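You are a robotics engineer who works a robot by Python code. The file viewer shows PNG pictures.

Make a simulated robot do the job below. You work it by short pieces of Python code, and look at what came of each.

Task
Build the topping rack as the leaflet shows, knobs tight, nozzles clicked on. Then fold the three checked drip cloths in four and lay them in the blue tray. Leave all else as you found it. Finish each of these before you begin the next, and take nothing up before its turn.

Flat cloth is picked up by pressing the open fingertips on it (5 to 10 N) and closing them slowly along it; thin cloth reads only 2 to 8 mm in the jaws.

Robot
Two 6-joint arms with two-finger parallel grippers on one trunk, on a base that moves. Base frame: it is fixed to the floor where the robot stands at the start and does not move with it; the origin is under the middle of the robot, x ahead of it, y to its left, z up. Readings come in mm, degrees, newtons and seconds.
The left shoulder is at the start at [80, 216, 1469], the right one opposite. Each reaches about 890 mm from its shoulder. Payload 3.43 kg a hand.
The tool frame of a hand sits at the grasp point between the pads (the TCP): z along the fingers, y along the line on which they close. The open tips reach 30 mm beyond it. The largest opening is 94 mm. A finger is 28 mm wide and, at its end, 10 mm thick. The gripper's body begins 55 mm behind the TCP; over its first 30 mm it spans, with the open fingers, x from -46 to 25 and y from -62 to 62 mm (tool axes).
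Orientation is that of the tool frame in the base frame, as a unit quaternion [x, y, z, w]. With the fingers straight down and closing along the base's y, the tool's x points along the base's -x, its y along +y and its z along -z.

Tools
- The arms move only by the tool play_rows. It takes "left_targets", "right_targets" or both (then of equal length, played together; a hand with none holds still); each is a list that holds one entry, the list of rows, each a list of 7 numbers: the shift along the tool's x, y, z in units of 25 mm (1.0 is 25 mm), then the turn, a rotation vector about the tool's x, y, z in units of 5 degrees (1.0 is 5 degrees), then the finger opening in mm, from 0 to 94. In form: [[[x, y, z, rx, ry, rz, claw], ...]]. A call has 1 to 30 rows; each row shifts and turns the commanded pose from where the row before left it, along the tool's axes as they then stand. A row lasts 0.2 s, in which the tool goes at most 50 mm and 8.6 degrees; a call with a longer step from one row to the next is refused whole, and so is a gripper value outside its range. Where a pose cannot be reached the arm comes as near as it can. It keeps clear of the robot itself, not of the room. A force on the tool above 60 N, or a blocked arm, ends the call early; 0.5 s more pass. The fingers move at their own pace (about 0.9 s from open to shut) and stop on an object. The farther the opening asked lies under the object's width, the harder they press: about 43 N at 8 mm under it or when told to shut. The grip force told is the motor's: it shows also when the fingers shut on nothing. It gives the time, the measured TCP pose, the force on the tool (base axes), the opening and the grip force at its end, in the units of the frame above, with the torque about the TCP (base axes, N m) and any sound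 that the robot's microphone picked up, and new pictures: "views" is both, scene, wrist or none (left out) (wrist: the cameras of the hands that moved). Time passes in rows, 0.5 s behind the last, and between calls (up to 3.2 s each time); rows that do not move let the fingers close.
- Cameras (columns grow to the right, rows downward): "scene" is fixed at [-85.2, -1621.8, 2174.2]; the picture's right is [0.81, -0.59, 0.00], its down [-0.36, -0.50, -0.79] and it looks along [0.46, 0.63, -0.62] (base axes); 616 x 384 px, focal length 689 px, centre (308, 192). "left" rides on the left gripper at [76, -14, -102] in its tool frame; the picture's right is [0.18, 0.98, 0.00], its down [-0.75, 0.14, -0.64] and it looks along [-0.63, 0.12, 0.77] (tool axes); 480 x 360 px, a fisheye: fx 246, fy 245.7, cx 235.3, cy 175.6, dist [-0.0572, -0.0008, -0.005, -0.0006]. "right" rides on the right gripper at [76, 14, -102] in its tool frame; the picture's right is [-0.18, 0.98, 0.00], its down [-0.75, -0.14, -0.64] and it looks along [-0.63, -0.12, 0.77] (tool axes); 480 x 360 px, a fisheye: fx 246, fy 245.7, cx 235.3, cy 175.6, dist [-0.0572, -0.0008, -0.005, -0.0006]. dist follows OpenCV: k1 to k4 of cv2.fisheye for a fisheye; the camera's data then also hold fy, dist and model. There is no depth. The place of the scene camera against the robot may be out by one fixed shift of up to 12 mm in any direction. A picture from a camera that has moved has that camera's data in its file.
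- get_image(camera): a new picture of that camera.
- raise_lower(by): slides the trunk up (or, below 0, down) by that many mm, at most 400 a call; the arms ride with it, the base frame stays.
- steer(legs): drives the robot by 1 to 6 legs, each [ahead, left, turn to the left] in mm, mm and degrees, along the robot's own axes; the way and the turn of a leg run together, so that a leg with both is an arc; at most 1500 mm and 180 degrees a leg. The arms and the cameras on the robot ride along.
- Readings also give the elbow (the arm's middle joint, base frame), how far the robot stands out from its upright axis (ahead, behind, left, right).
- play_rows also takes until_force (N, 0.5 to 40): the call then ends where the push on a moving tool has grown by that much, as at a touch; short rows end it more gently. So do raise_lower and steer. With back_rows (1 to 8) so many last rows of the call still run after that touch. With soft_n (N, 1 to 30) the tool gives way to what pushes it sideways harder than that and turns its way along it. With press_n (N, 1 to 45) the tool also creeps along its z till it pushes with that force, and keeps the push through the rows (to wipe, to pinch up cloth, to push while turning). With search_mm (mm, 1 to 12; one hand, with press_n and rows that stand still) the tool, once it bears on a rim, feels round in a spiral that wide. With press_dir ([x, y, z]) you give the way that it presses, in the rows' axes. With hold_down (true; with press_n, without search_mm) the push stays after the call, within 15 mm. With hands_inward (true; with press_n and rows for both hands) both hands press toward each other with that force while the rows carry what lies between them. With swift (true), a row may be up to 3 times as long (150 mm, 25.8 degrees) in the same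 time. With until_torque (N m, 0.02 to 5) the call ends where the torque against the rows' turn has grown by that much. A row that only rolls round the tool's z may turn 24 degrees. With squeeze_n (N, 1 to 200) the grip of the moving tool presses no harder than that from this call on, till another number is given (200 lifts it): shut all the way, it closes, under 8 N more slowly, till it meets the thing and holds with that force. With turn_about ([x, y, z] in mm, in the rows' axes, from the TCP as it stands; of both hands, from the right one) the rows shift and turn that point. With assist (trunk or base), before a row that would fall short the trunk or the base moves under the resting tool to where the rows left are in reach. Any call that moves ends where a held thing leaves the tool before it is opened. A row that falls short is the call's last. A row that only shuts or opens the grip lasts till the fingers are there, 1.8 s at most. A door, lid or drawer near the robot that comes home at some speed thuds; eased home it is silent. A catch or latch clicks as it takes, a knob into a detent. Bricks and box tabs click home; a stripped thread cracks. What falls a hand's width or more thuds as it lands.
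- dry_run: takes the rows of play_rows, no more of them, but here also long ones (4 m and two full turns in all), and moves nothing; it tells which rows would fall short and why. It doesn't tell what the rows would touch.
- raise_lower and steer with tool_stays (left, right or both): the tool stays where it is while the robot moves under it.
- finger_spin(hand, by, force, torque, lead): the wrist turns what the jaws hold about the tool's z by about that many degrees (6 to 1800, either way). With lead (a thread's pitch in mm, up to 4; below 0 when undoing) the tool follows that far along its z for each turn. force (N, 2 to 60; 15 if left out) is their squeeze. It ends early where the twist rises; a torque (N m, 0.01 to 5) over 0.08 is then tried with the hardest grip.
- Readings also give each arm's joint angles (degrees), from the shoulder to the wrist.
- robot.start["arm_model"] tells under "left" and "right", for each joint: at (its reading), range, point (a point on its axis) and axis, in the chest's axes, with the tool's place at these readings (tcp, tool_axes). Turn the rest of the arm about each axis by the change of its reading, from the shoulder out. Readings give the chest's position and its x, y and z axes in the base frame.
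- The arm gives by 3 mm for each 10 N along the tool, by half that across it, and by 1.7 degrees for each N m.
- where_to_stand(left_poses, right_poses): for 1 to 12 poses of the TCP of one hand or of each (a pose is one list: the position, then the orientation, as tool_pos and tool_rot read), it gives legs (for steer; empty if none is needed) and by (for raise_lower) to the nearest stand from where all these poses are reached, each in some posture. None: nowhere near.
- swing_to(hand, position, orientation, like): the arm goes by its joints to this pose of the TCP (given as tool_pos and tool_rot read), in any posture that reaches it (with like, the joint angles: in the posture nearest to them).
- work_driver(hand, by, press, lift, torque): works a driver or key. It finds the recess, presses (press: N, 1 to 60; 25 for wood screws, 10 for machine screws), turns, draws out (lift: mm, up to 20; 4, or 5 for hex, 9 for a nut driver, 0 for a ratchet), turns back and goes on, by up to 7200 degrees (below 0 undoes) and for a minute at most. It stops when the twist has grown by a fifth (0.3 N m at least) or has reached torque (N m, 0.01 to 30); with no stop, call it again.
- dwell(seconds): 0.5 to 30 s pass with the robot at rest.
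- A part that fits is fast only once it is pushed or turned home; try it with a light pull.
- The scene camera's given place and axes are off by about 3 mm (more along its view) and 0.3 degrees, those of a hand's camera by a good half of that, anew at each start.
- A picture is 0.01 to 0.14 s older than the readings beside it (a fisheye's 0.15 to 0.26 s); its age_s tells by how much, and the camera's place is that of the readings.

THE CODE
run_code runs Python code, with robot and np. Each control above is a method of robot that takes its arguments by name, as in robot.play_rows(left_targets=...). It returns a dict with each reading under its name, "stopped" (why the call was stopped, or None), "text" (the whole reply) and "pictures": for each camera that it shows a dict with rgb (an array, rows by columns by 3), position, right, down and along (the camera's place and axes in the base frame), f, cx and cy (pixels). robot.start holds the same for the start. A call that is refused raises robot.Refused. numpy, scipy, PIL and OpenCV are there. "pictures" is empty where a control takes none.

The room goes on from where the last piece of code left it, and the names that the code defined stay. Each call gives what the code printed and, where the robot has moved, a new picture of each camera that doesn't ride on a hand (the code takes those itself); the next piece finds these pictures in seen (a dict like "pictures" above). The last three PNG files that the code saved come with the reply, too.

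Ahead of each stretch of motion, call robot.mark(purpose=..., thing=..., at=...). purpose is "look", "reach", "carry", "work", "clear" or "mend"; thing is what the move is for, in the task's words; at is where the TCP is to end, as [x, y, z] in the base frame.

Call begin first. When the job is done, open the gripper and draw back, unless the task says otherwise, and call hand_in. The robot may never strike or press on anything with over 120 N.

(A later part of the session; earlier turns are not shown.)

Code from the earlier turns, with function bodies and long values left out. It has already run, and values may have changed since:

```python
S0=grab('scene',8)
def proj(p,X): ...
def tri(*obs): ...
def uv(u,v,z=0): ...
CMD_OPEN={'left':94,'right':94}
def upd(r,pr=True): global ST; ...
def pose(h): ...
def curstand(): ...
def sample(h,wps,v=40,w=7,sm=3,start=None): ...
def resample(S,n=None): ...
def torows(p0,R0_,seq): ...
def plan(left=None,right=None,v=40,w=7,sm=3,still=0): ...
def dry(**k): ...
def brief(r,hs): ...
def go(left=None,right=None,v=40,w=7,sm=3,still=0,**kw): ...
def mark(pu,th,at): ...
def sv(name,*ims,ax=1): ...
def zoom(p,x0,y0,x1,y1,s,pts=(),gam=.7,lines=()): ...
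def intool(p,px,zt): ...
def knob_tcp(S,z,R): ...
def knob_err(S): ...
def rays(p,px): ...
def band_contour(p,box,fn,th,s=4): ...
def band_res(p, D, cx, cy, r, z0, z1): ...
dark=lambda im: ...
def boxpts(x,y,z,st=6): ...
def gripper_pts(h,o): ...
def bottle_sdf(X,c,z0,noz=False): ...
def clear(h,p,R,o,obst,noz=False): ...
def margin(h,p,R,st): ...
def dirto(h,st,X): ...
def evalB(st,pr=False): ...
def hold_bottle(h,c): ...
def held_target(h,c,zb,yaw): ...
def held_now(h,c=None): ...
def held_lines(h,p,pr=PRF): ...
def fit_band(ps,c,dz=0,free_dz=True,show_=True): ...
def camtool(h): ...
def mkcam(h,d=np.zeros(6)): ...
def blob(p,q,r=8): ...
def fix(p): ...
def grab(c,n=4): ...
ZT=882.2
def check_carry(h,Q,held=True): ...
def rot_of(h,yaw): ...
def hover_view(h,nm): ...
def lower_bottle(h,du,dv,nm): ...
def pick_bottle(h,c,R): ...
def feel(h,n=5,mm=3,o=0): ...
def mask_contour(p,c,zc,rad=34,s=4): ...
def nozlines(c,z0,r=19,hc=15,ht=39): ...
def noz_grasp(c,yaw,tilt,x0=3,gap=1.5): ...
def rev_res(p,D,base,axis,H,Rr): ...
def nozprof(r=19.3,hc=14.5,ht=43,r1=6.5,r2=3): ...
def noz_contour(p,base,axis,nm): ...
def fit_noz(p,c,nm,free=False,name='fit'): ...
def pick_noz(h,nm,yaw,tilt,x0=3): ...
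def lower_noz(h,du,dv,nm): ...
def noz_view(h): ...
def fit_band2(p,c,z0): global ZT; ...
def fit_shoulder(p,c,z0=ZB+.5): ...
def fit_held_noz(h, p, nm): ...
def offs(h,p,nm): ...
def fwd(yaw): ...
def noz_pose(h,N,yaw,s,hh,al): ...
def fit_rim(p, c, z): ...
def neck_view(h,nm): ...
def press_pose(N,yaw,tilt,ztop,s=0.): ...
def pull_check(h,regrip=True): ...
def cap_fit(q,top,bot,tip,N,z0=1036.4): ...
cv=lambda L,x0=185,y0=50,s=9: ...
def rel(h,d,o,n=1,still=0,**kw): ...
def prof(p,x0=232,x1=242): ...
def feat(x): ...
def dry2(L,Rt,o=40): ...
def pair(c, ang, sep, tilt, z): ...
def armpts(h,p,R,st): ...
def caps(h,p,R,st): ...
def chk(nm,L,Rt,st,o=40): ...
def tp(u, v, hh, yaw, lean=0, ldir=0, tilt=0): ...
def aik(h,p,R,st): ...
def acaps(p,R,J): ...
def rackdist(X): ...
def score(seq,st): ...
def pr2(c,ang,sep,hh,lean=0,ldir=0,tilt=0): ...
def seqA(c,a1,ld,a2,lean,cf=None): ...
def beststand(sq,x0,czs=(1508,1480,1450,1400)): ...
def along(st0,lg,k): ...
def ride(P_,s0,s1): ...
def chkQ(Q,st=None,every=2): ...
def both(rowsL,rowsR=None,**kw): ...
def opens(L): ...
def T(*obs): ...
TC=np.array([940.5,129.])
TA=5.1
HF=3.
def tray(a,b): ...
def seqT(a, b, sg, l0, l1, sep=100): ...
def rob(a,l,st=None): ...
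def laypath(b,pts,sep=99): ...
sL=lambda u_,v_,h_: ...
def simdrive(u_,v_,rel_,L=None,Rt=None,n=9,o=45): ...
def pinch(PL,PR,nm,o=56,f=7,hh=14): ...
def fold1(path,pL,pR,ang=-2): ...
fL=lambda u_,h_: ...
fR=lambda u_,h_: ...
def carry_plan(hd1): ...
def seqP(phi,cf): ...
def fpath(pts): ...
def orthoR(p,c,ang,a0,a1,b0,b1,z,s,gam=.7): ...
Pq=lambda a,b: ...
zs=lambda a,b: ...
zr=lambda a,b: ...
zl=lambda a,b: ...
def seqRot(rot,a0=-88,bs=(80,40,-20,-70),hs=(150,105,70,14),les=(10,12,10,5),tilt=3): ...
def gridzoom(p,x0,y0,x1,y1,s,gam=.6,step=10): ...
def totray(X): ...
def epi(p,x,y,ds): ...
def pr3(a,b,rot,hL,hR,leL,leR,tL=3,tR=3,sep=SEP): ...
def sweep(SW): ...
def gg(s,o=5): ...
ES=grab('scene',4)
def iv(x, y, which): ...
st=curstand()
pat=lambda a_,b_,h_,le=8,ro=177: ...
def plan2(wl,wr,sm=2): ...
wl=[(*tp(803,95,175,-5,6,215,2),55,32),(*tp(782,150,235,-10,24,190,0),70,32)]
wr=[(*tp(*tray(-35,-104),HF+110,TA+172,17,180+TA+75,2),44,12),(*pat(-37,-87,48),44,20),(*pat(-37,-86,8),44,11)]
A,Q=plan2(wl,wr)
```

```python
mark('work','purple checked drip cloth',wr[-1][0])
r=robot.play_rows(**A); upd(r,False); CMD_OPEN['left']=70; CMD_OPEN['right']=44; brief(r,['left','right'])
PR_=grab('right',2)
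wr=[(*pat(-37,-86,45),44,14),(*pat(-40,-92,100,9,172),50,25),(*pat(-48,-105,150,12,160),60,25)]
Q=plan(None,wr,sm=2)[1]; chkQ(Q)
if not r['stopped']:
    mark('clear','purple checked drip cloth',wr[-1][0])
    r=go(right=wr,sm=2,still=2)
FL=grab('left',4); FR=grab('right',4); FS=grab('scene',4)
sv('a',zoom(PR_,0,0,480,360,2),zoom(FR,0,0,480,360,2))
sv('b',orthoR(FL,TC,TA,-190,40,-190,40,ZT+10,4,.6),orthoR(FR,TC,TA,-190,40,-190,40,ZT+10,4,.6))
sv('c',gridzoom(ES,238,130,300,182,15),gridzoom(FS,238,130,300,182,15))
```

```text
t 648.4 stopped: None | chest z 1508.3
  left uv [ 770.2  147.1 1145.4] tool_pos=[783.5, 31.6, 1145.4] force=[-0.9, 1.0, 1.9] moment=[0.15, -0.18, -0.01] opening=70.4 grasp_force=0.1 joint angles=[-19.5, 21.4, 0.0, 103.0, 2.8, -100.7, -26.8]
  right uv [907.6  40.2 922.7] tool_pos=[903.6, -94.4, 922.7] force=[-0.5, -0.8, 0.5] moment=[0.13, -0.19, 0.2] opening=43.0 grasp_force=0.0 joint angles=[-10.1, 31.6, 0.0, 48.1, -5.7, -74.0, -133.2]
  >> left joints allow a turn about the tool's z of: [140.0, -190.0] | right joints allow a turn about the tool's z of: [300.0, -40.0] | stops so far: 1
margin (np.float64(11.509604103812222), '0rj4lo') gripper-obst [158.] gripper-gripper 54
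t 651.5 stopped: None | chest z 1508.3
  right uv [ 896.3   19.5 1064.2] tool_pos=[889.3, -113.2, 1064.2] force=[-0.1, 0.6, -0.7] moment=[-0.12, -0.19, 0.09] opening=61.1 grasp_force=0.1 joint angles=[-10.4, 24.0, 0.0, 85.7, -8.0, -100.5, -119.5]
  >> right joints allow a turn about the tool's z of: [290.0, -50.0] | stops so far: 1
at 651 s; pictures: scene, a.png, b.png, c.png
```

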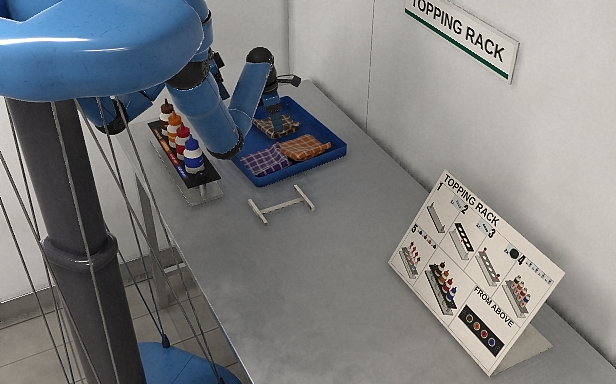

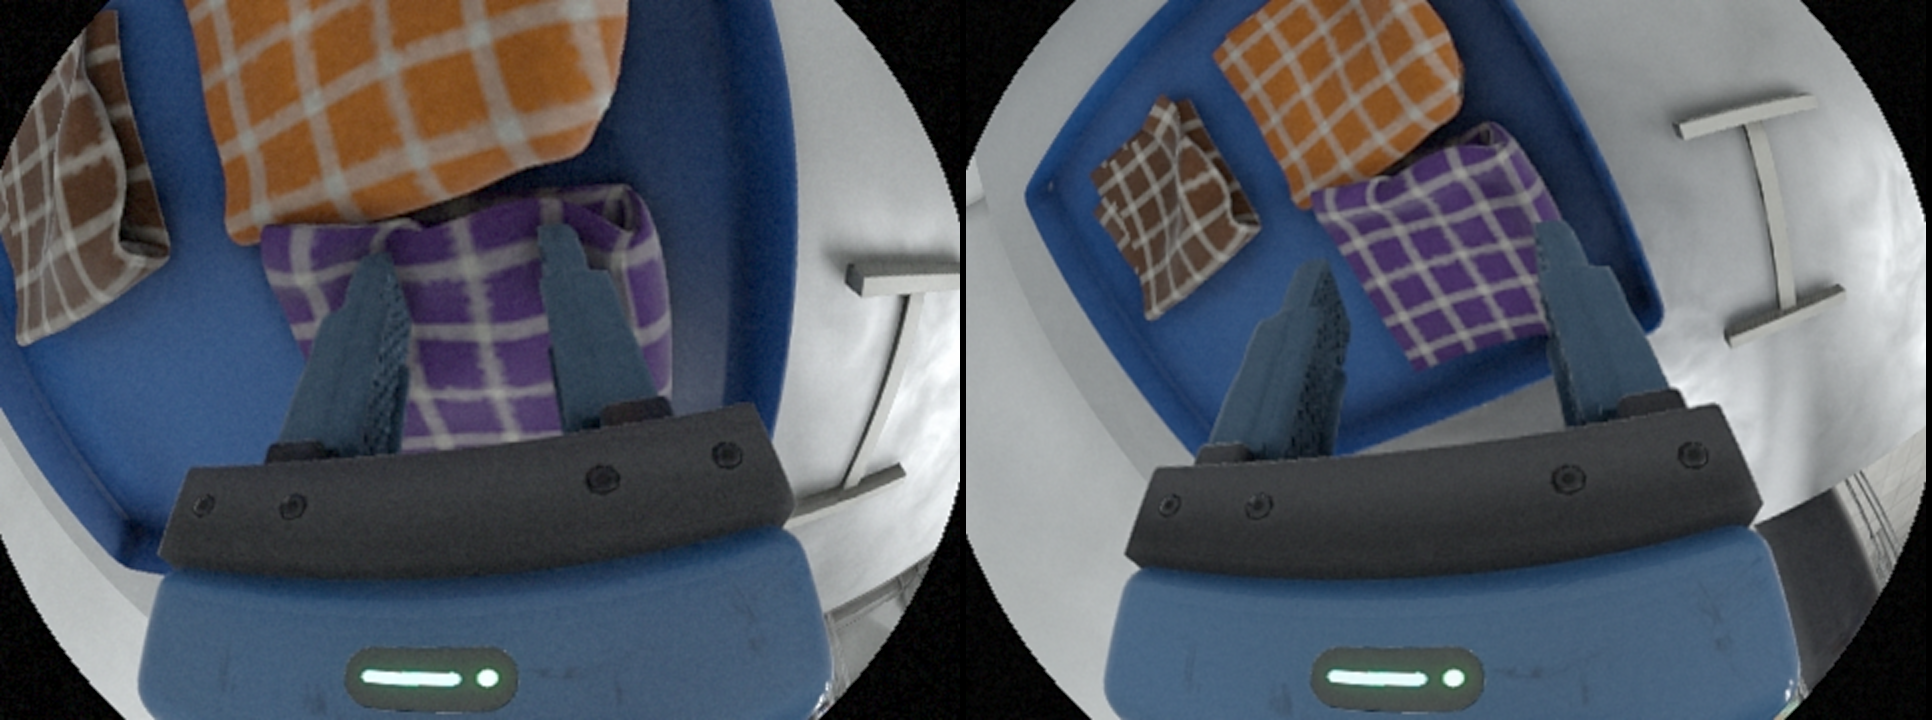

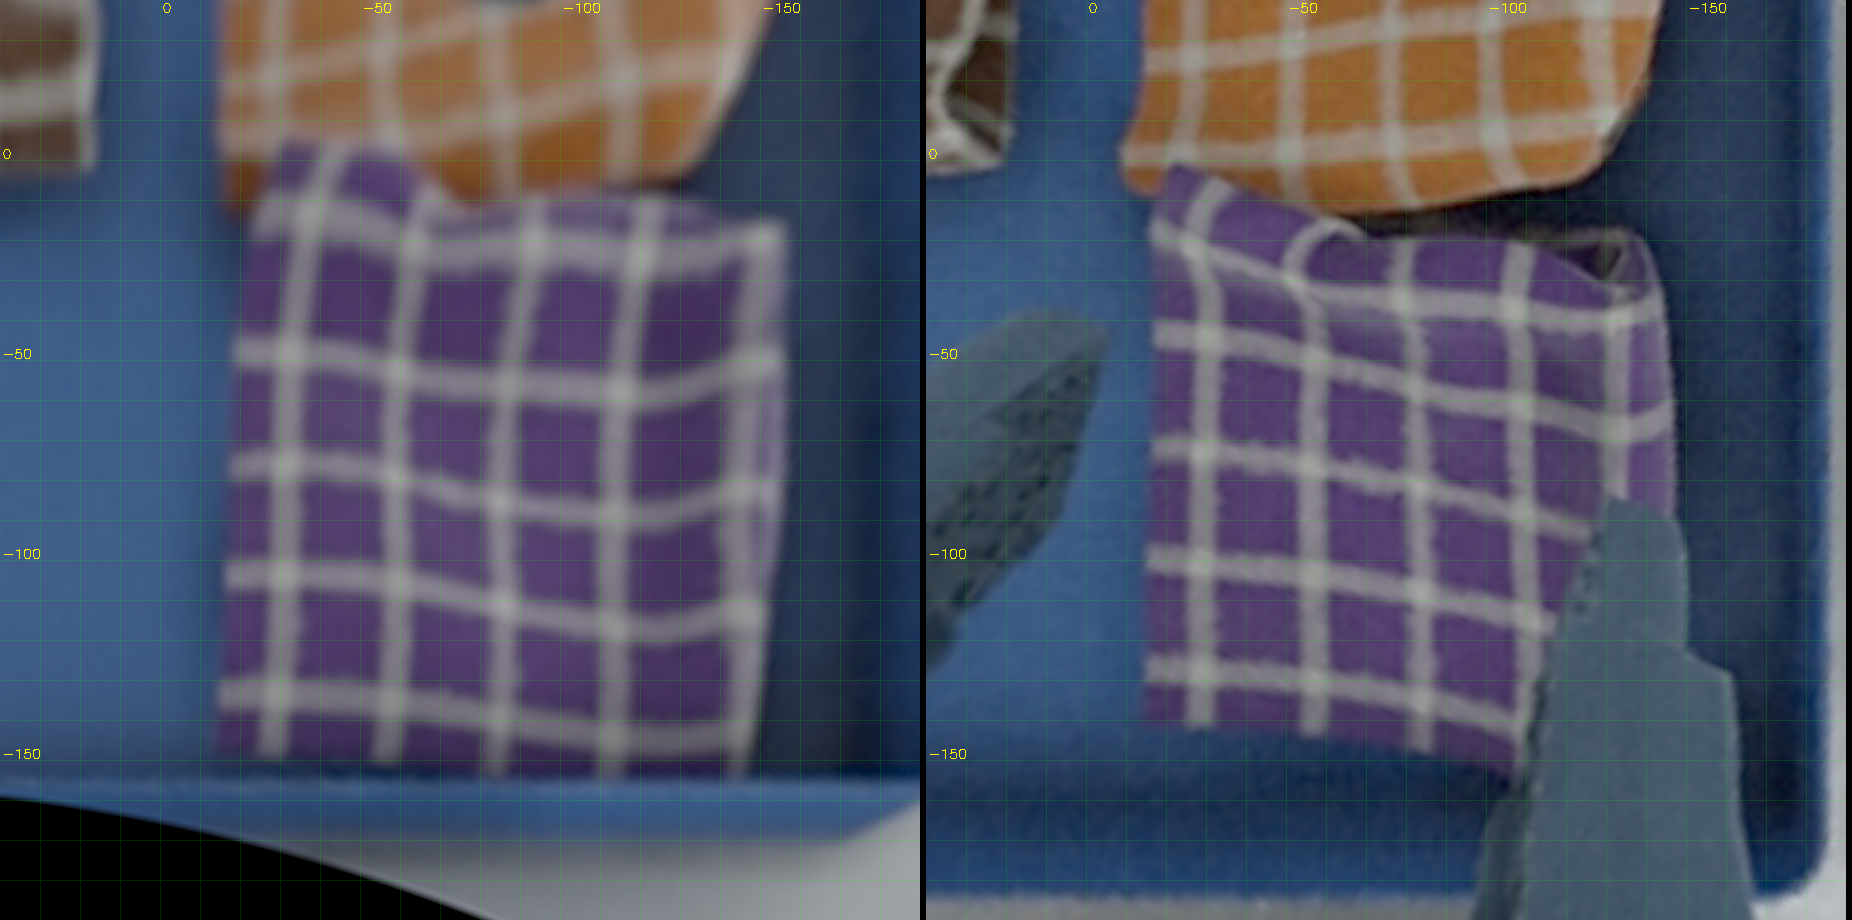

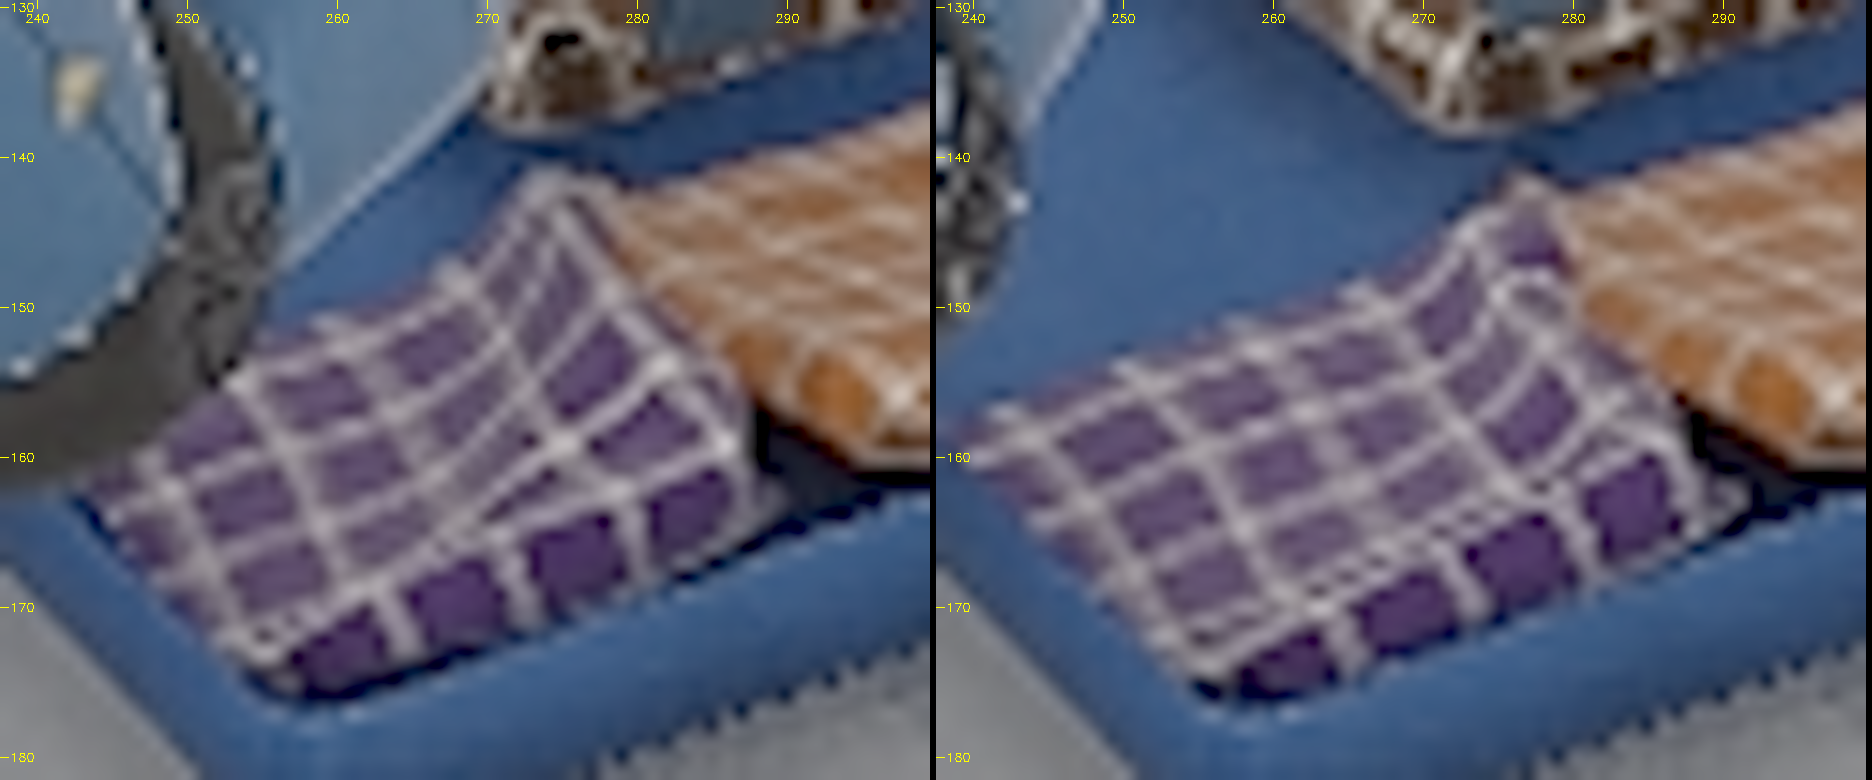

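```python
def ivo(p,x,y,a1,b1,s,z,off=0):
    a_=a1-(y+.5)/s; b_=b1-(x-off+.5)/s; return (p,*proj(p,uv(*tray(a_,b_),ZT+z)))
for nm,l,r_ in (('s1/t5',(312,218),(1193,243)),('s2/t5',(415,245),(1297,283)),('s3/t5',(533,243),(1402,298)),('s4/t5',(640,255),(1515,305)),('s5/t5',(765,238),(1617,320)),('s5/t4',(758,365),(1617,428)),('top corner',(287,143),(1170,167)),('s1/t2',(283,573),(1200,558))):
    X,e=tri(ivo(FL,*l,40,40,4,10),ivo(FR,*r_,40,40,4,10,926)); print('purple',nm,totray(X).round(1),e)
sv('a',orthoR(FL,TC,TA,-30,170,-20,190,ZT+10,4.4,.55),orthoR(FR,TC,TA,-30,170,-20,190,ZT+10,4.4,.55))
sv('b',orthoR(FL,TC,TA,-30,170,-180,20,ZT+10,4.4,.55),orthoR(FR,TC,TA,-30,170,-180,20,ZT+10,4.4,.55))
sv('c',zoom(FL,0,0,480,360,2.4))
print(totray(np.array(FL['position'])),totray(np.array(FR['position'])))
```

```text
purple s1/t5 [-22.1 -34.1  18. ] [[1.1, 0.6], [2.5, 0.1]]
purple s2/t5 [-31.  -58.8  20. ] [[0.7, 0.4], [1.7, 0.1]]
purple s3/t5 [-34.3 -85.   24.6] [[0.8, 0.3], [2.0, 0.2]]
purple s4/t5 [ -36.  -111.1   23. ] [[0.8, 0.2], [1.8, 0.2]]
purple s5/t5 [ -38.8 -135.7   31.2] [[0.9, 0.2], [2.1, 0.3]]
purple s5/t4 [ -64.8 -136.1   26.9] [[1.2, 0.2], [2.7, 0.4]]
purple top corner [ -3.8 -28.2  17.7] [[1.0, 0.6], [2.3, 0.0]]
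purple s1/t2 [-101.4  -30.     5.4] [[1.0, 0.4], [1.8, 0.1]]
[-280.5   36.2  322.6] [  -9.3 -144.2  290.3]
at 651 s; pictures: a.png, b.png, c.png
```

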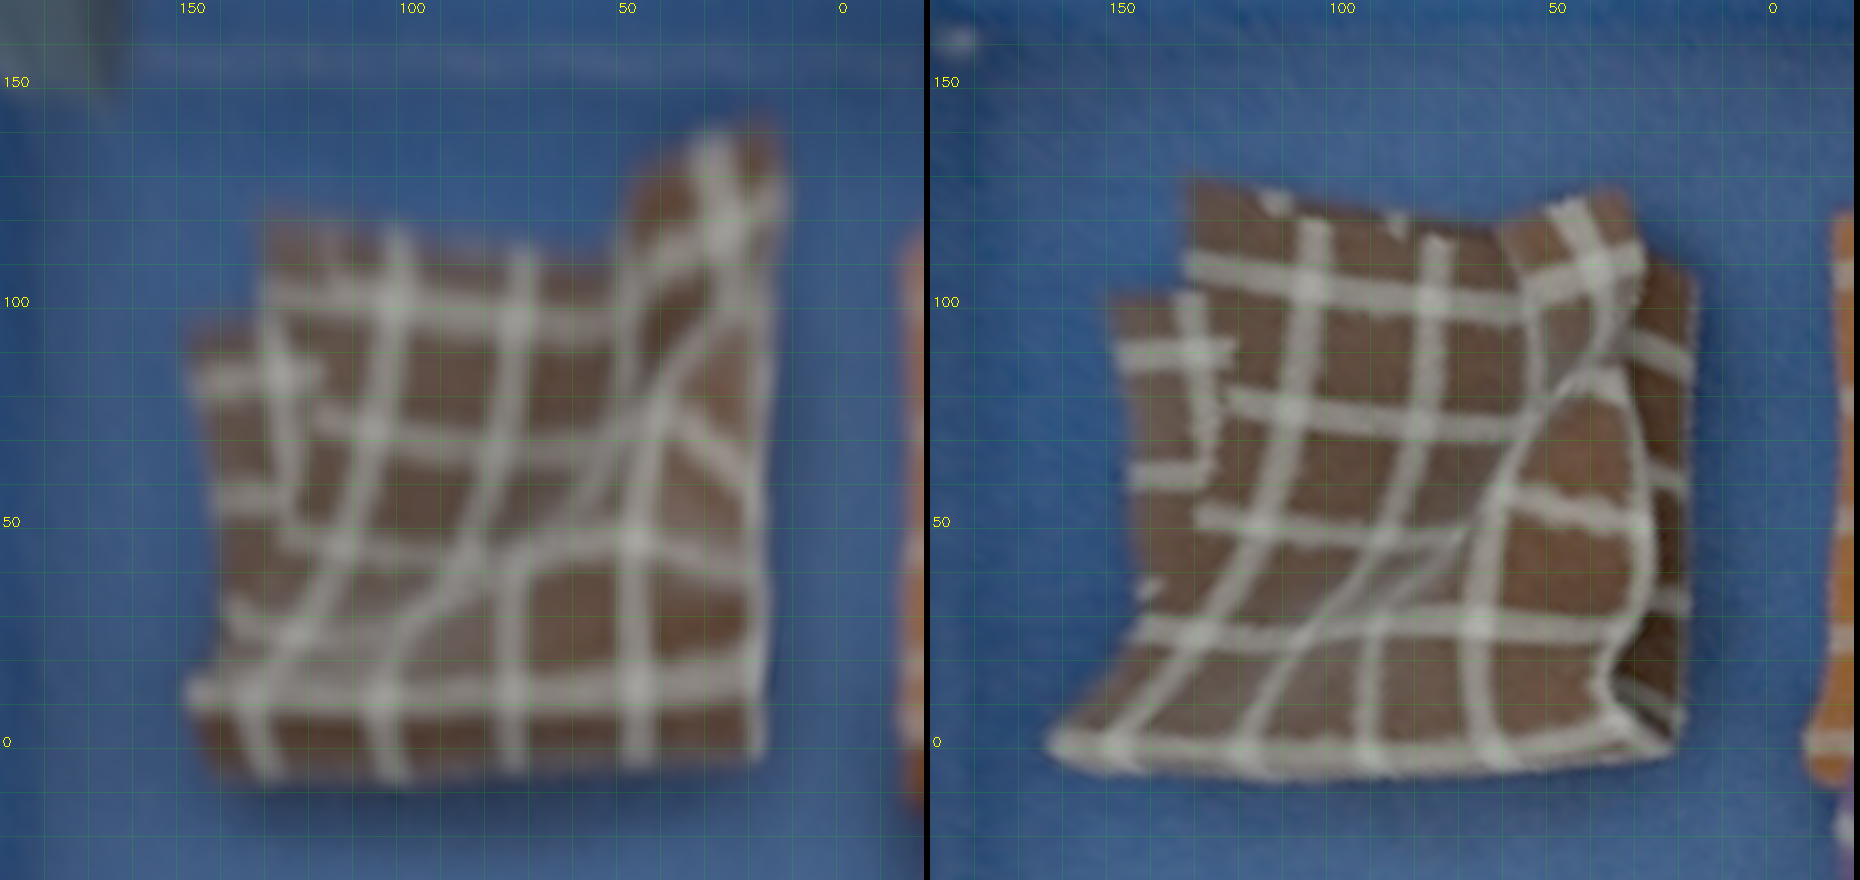

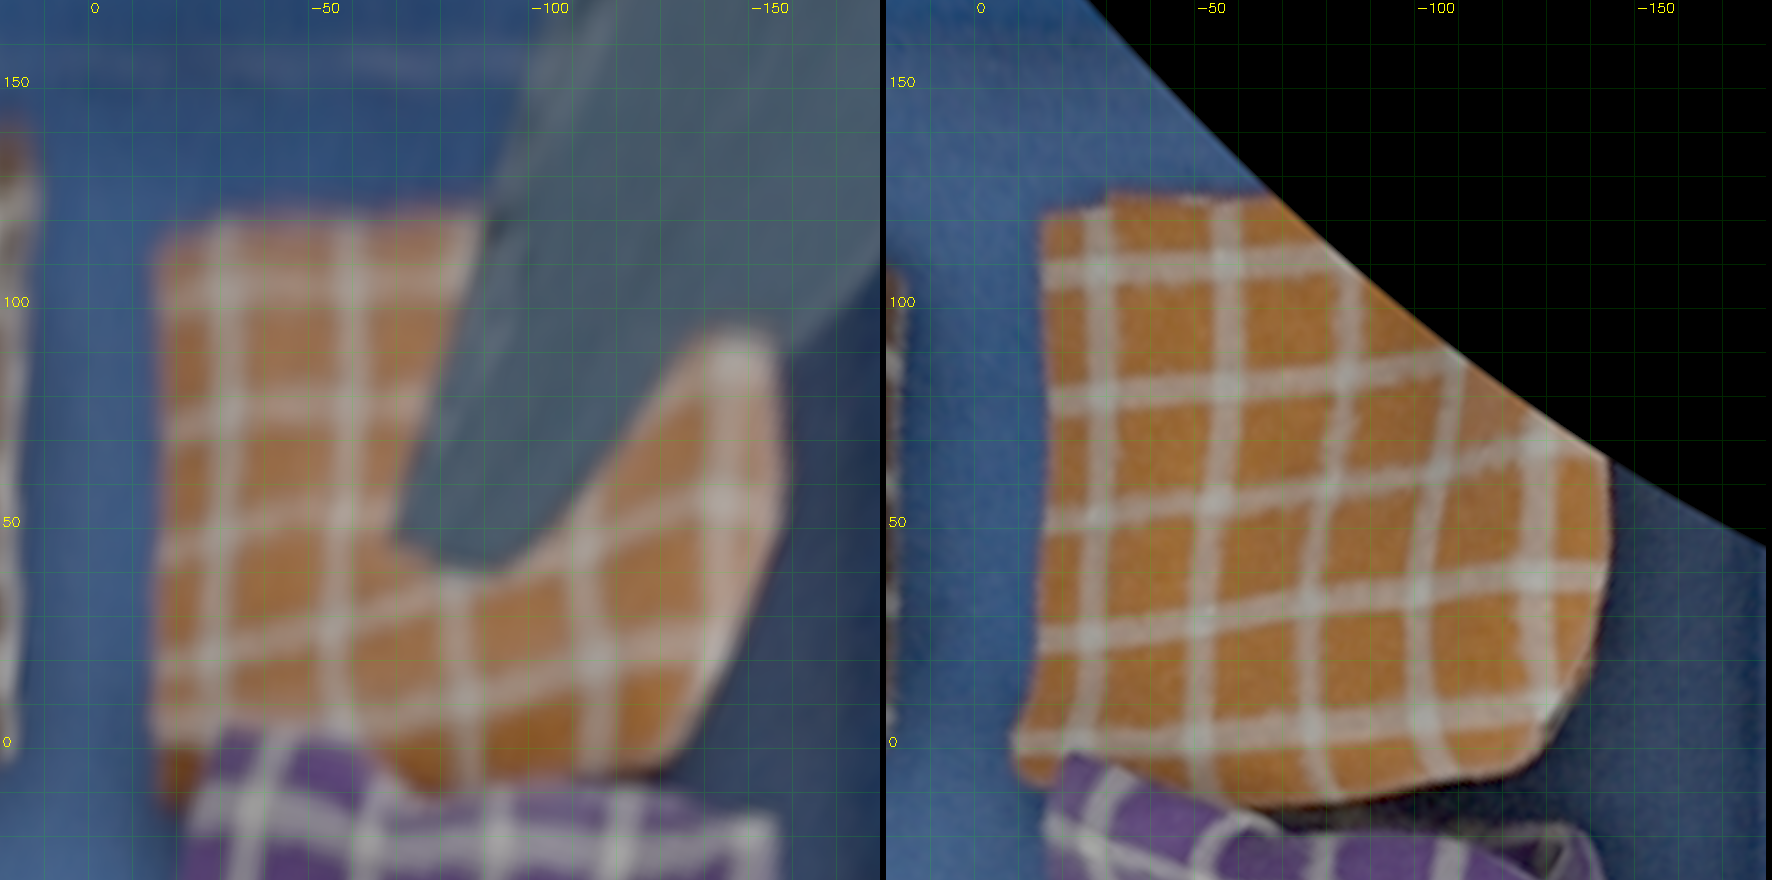

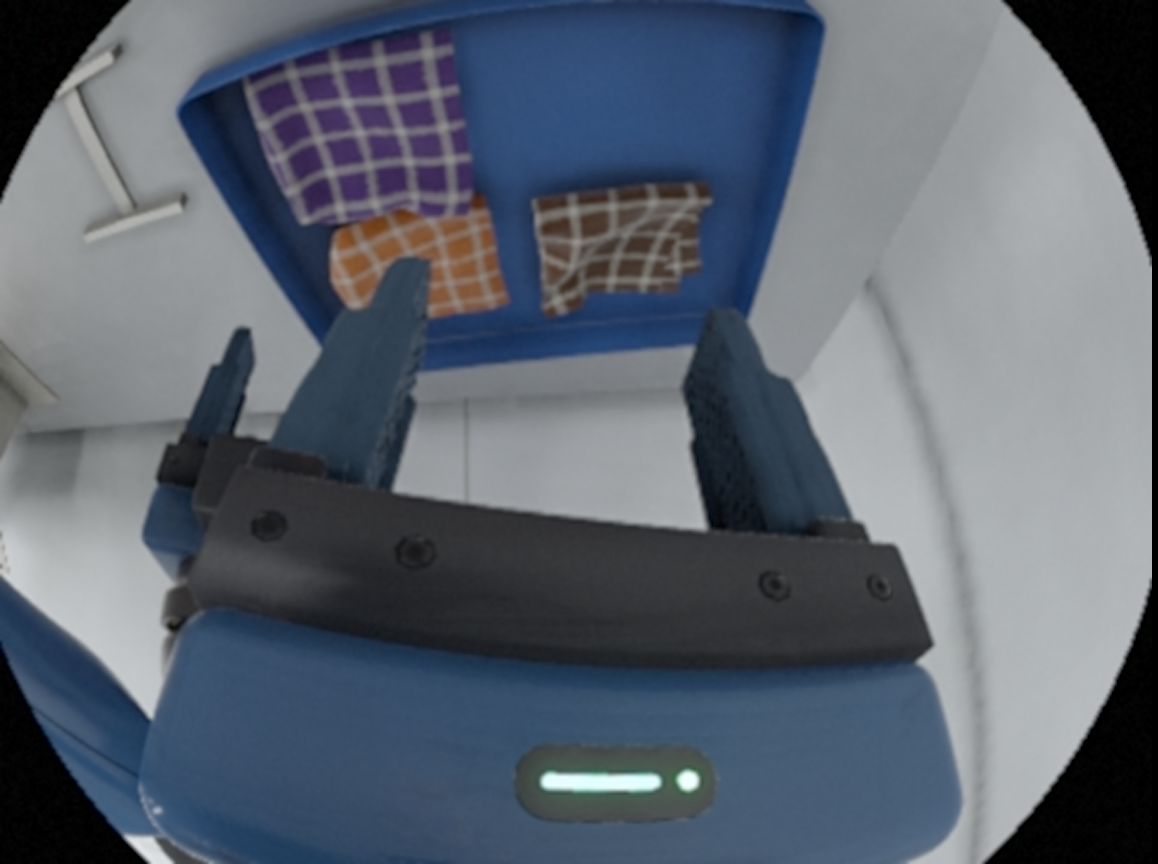

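```python
for nm,l,r_ in (('fold4',(636,692),(1492,748)),('r1',(636,540),(1478,622)),('r2',(660,415),(1500,493)),('r3',(725,240),(1597,268)),('fold5',(755,672),(1618,725)),('fold3',(512,695),(1370,750)),('m1',(512,570),(1377,622)),('flat',(398,302),(1310,285)),('end',(765,115),(1620,190))):
    X,e=tri(ivo(FL,*l,170,190,4.4,10),ivo(FR,*r_,170,190,4.4,10,930)); print('brown',nm,totray(X).round(1),e)
for nm,l,r_ in (('t5 s3',(725,497),(1535,575)),('t5 s2',(738,360),(1540,440)),('t4 fold',(596,660),(1422,720)),('t5 fold',(715,640),(1540,705)),('flat',(228,410),(1100,395))):
    X,e=tri(ivo(FL,*l,170,20,4.4,10),ivo(FR,*r_,170,20,4.4,10,886)); print('orange',nm,totray(X).round(1),e)
```

```text
brown fold4 [-2.2 46.1 25.1] [[0.9, 0.8], [2.0, -0.1]]
brown r1 [24.1 45.6 30.8] [[0.6, 0.6], [1.5, -0.1]]
brown r2 [50.6 40.7 30.9] [[0.7, 0.7], [1.7, -0.1]]
brown r3 [101.1  26.8  20.4] [[0.7, 0.8], [2.0, -0.2]]
brown fold5 [ 2.8 20.4 24. ] [[0.8, 0.7], [1.9, -0.1]]
brown fold3 [-2.5 72.7 24.5] [[0.8, 0.7], [1.7, -0.2]]
brown m1 [25.1 72.5 23.5] [[0.6, 0.6], [1.3, -0.1]]
brown flat [103.1 100.5   7.3] [[0.5, 0.7], [1.4, -0.2]]
brown end [115.   17.9  29.3] [[0.3, 0.3], [0.9, -0.0]]
orange t5 s3 [  34.  -130.8   29.6] [[0.8, 0.3], [2.2, 0.2]]
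orange t5 s2 [  61.3 -132.3   31.4] [[0.9, 0.4], [2.7, 0.2]]
orange t4 fold [   4.2 -106.1   24.6] [[0.7, 0.3], [1.8, 0.1]]
orange t5 fold [   7.4 -131.2   25.5] [[0.6, 0.2], [1.7, 0.2]]
orange flat [ 78.4 -30.9   7.1] [[0.7, 0.5], [1.9, -0.0]]
at 651 s; pictures: none, as the robot has not moved
```

```python
FS=grab('scene',6)
sv('a',zoom(FS,130,85,250,215,8))
wl=[(*tp(775,140,270,-10,28,192,0),90,25)]
wr=[(*tp(860,-50,205,TA+150,17,200,0),80,35),(*tp(790,-150,255,TA+130,26,210,0),90,35)]
Q=dry(left=wl,right=wr,sm=2); chkQ(Q)
print([ (score([(Q['left'][i][:2],Q['right'][i][:2])],curstand())) for i in (0,len(Q['left'])-1)])
for hh in Q:
    q,ov,J=aik(hh,*Q[hh][-1][:2],curstand()); X,r_=acaps(*Q[hh][-1][:2],J); print(hh,'arm clear of rack',round((rackdist(X)-r_).min()))
```

```text
rows 8
every row is in reach
margin (np.float64(-0.20584618303979596), '7rj4hi') gripper-obst [112. 171.] gripper-gripper 51
[(np.float64(11.699800941141518), '0rj6'), (np.float64(-0.20584618303979596), '0rj4hi')]
left arm clear of rack 131
right arm clear of rack 249
at 651 s; pictures: scene, a.png
```

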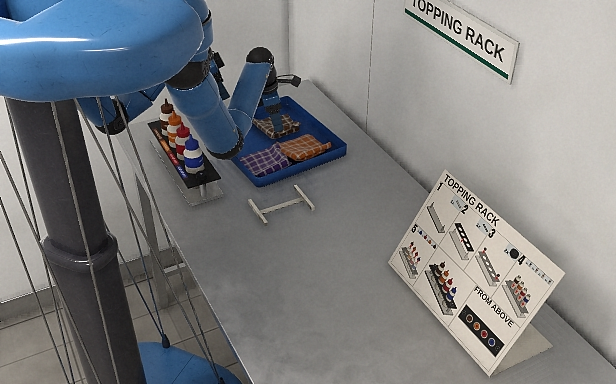

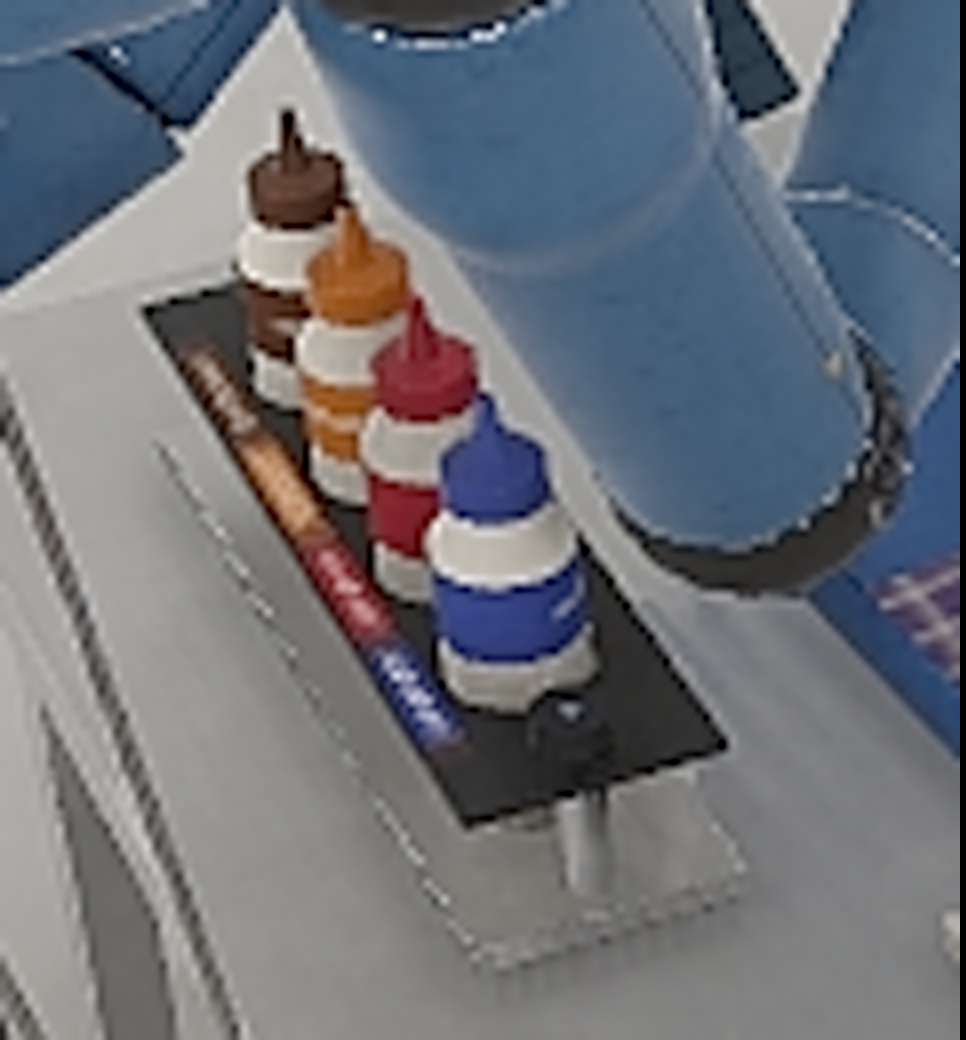

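```python
wr=[(*tp(872,-45,195,TA+152,16,195,0),76,35),(*tp(835,-135,240,TA+138,22,205,0),86,35)]
Q=plan(None,wr,sm=3)[1]; chkQ(Q)
mark('clear','checked drip cloths in the blue tray',wr[-1][0])
r=go(right=wr,sm=3,still=2)
GL=grab('left',4); GR=grab('right',4); GS=grab('scene',5)
sv('a',zoom(GL,0,0,480,360,2),zoom(GR,0,0,480,360,2))
sv('b',zoom(GS,120,70,380,240,6))
sv('c',zoom(S0,0,0,616,384,1.5) if 'S0' in globals() and isinstance(S0,dict) else zoom(GS,0,0,616,384,1.5),zoom(GS,0,0,616,384,1.5))
```

```text
margin (np.float64(1.6485953437576342), '7rj6') gripper-obst [180.] gripper-gripper 50
t 653.8 stopped: None | chest z 1508.3
  right uv [ 824.1 -139.1 1150.7] tool_pos=[794.5, -259.4, 1150.7] force=[1.0, 1.3, -1.4] moment=[-0.02, 0.12, 0.04] opening=85.5 grasp_force=0.0 joint angles=[-0.1, 0.4, 0.0, 133.8, -4.9, -112.6, -108.5]
  >> right joints allow a turn about the tool's z of: [280.0, -60.0] | stops so far: 1
at 654 s; pictures: scene, a.png, b.png, c.png
```

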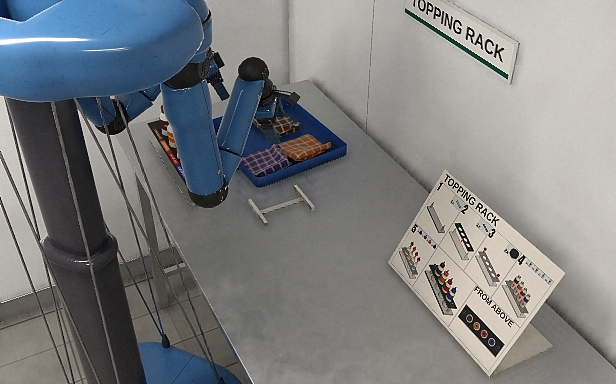

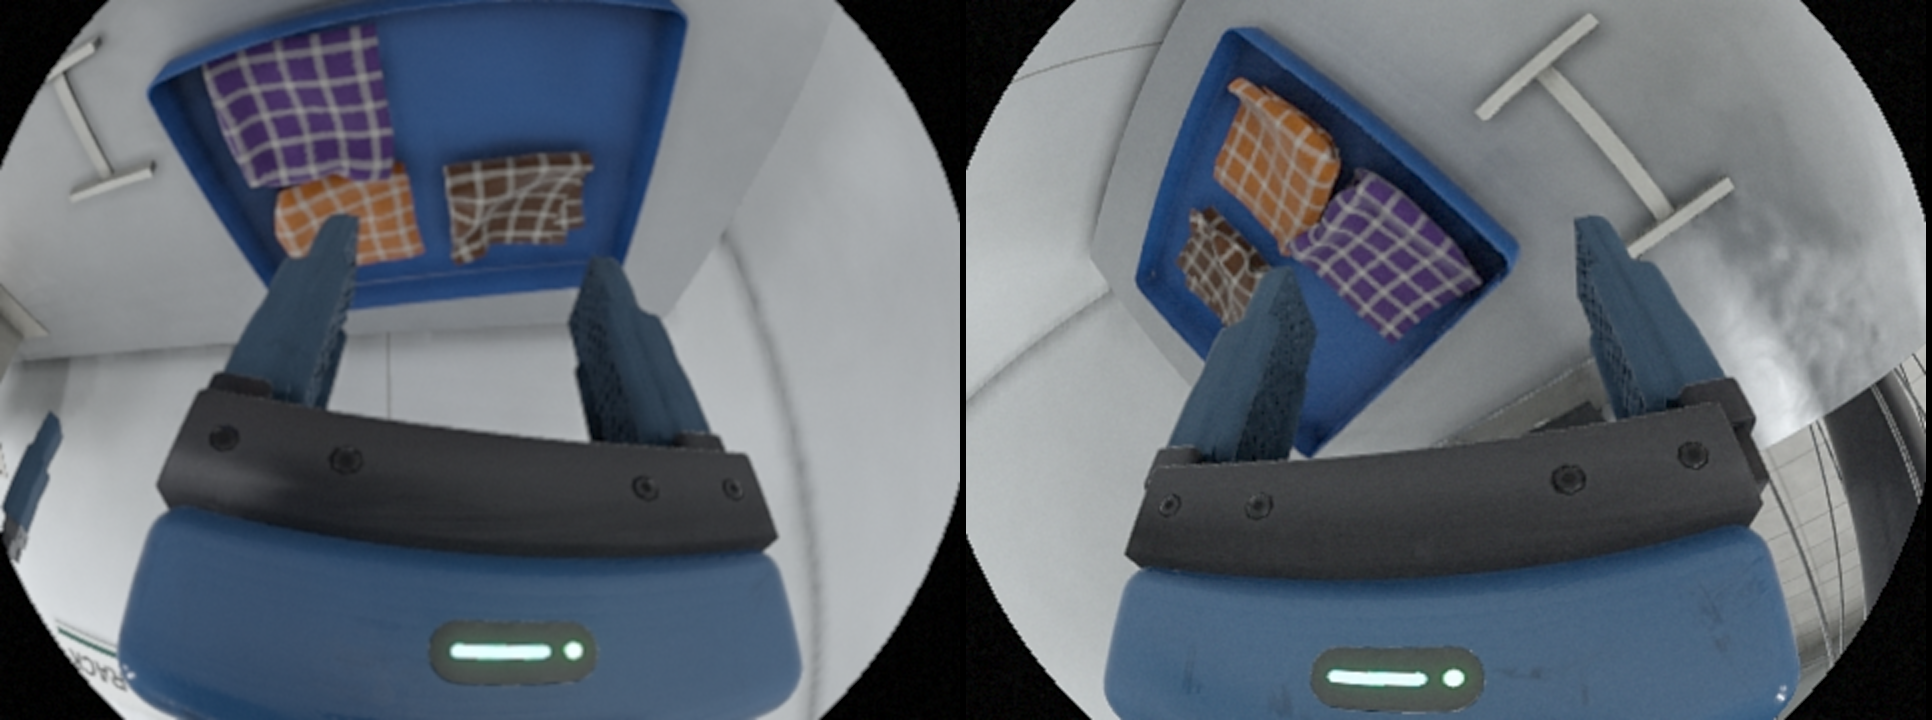

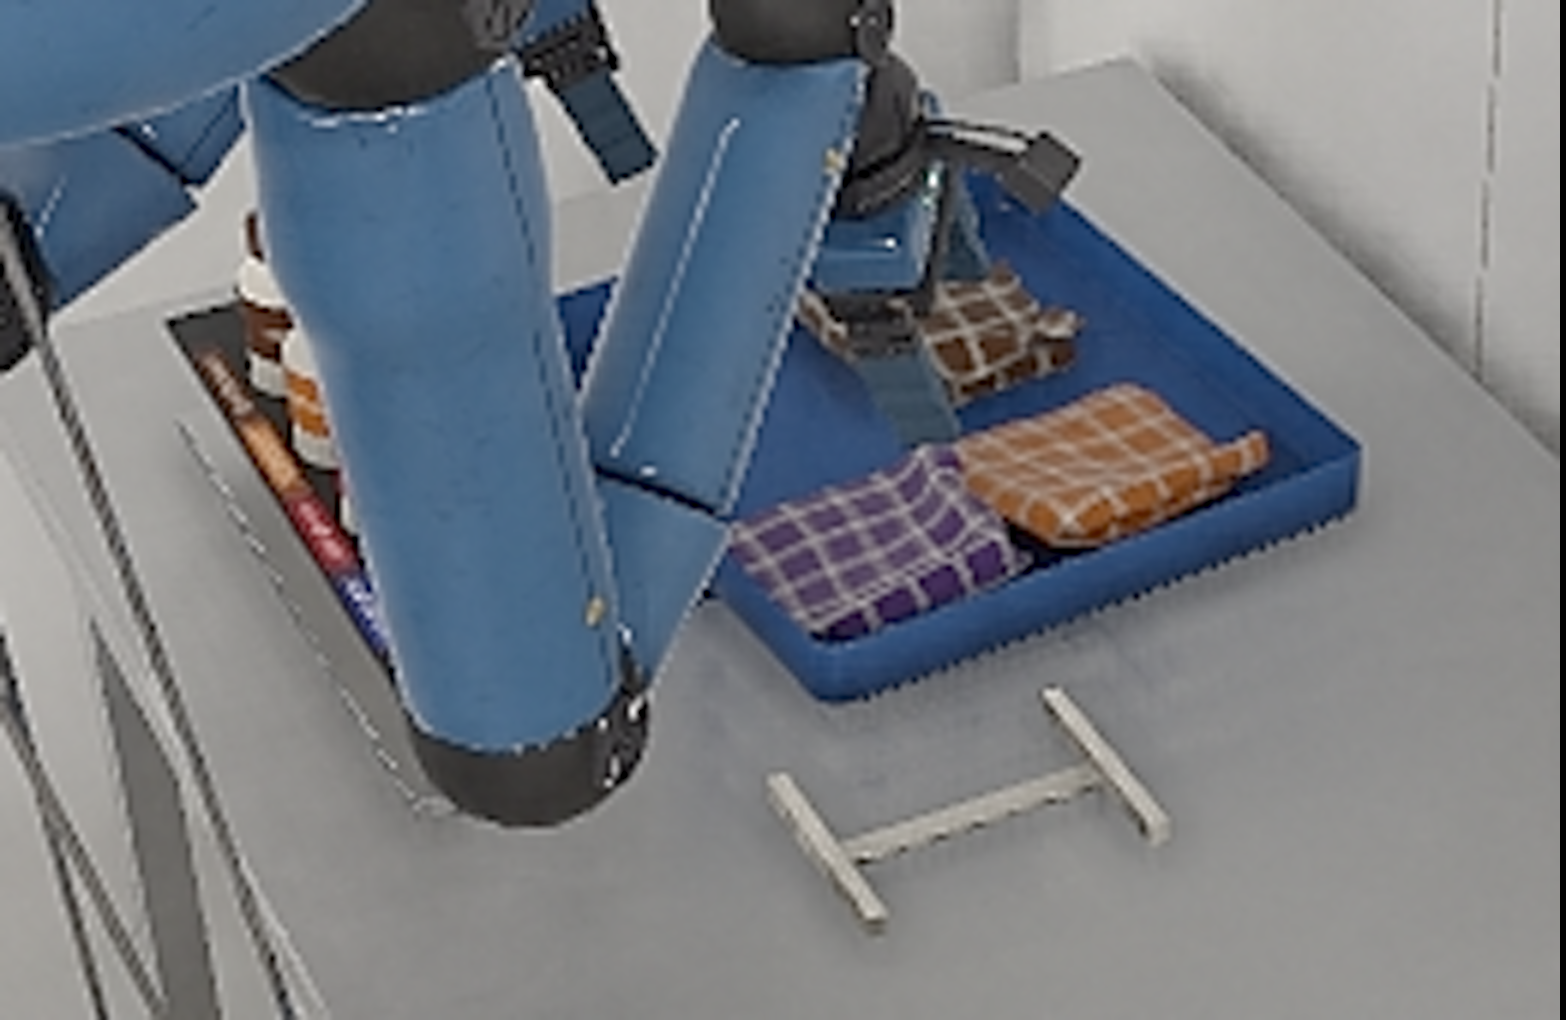

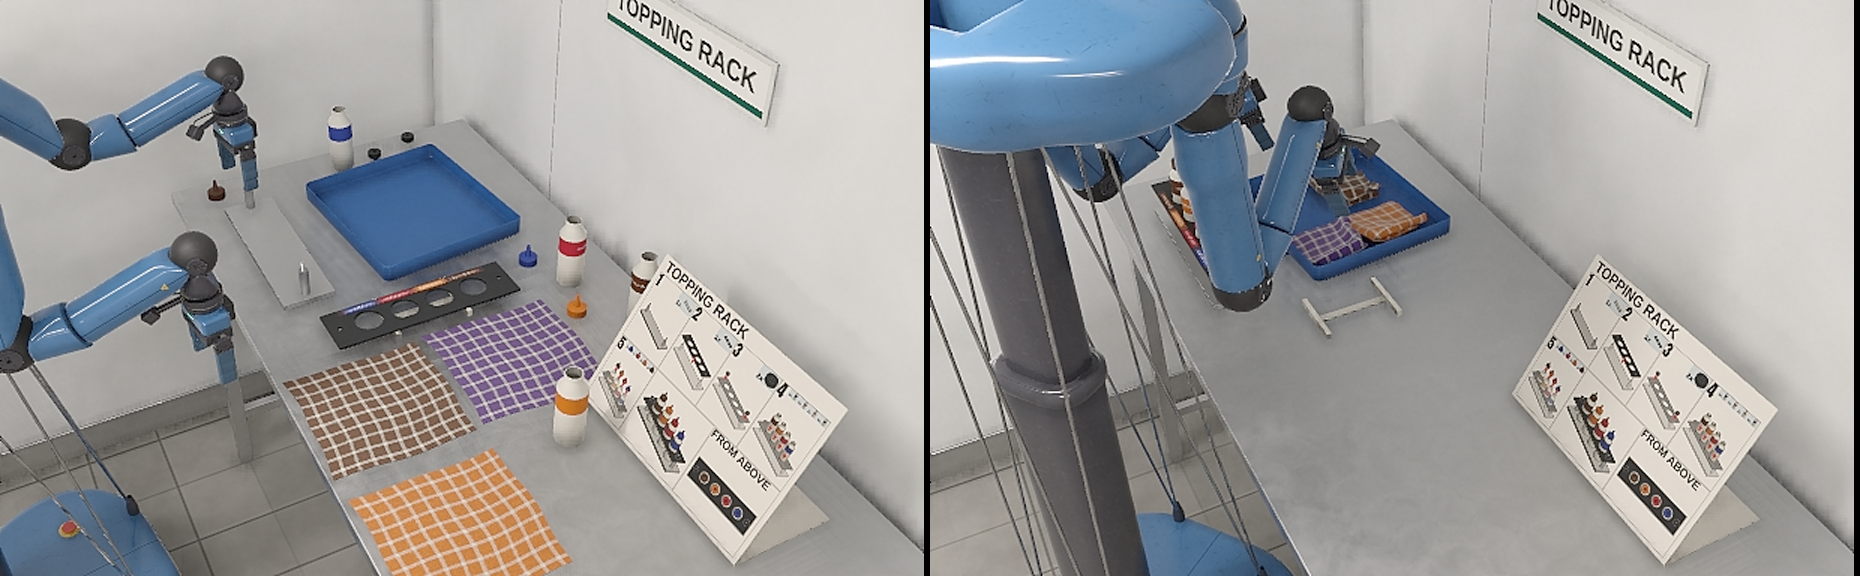

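Request:
hand_in()

```text
Handed in.
```

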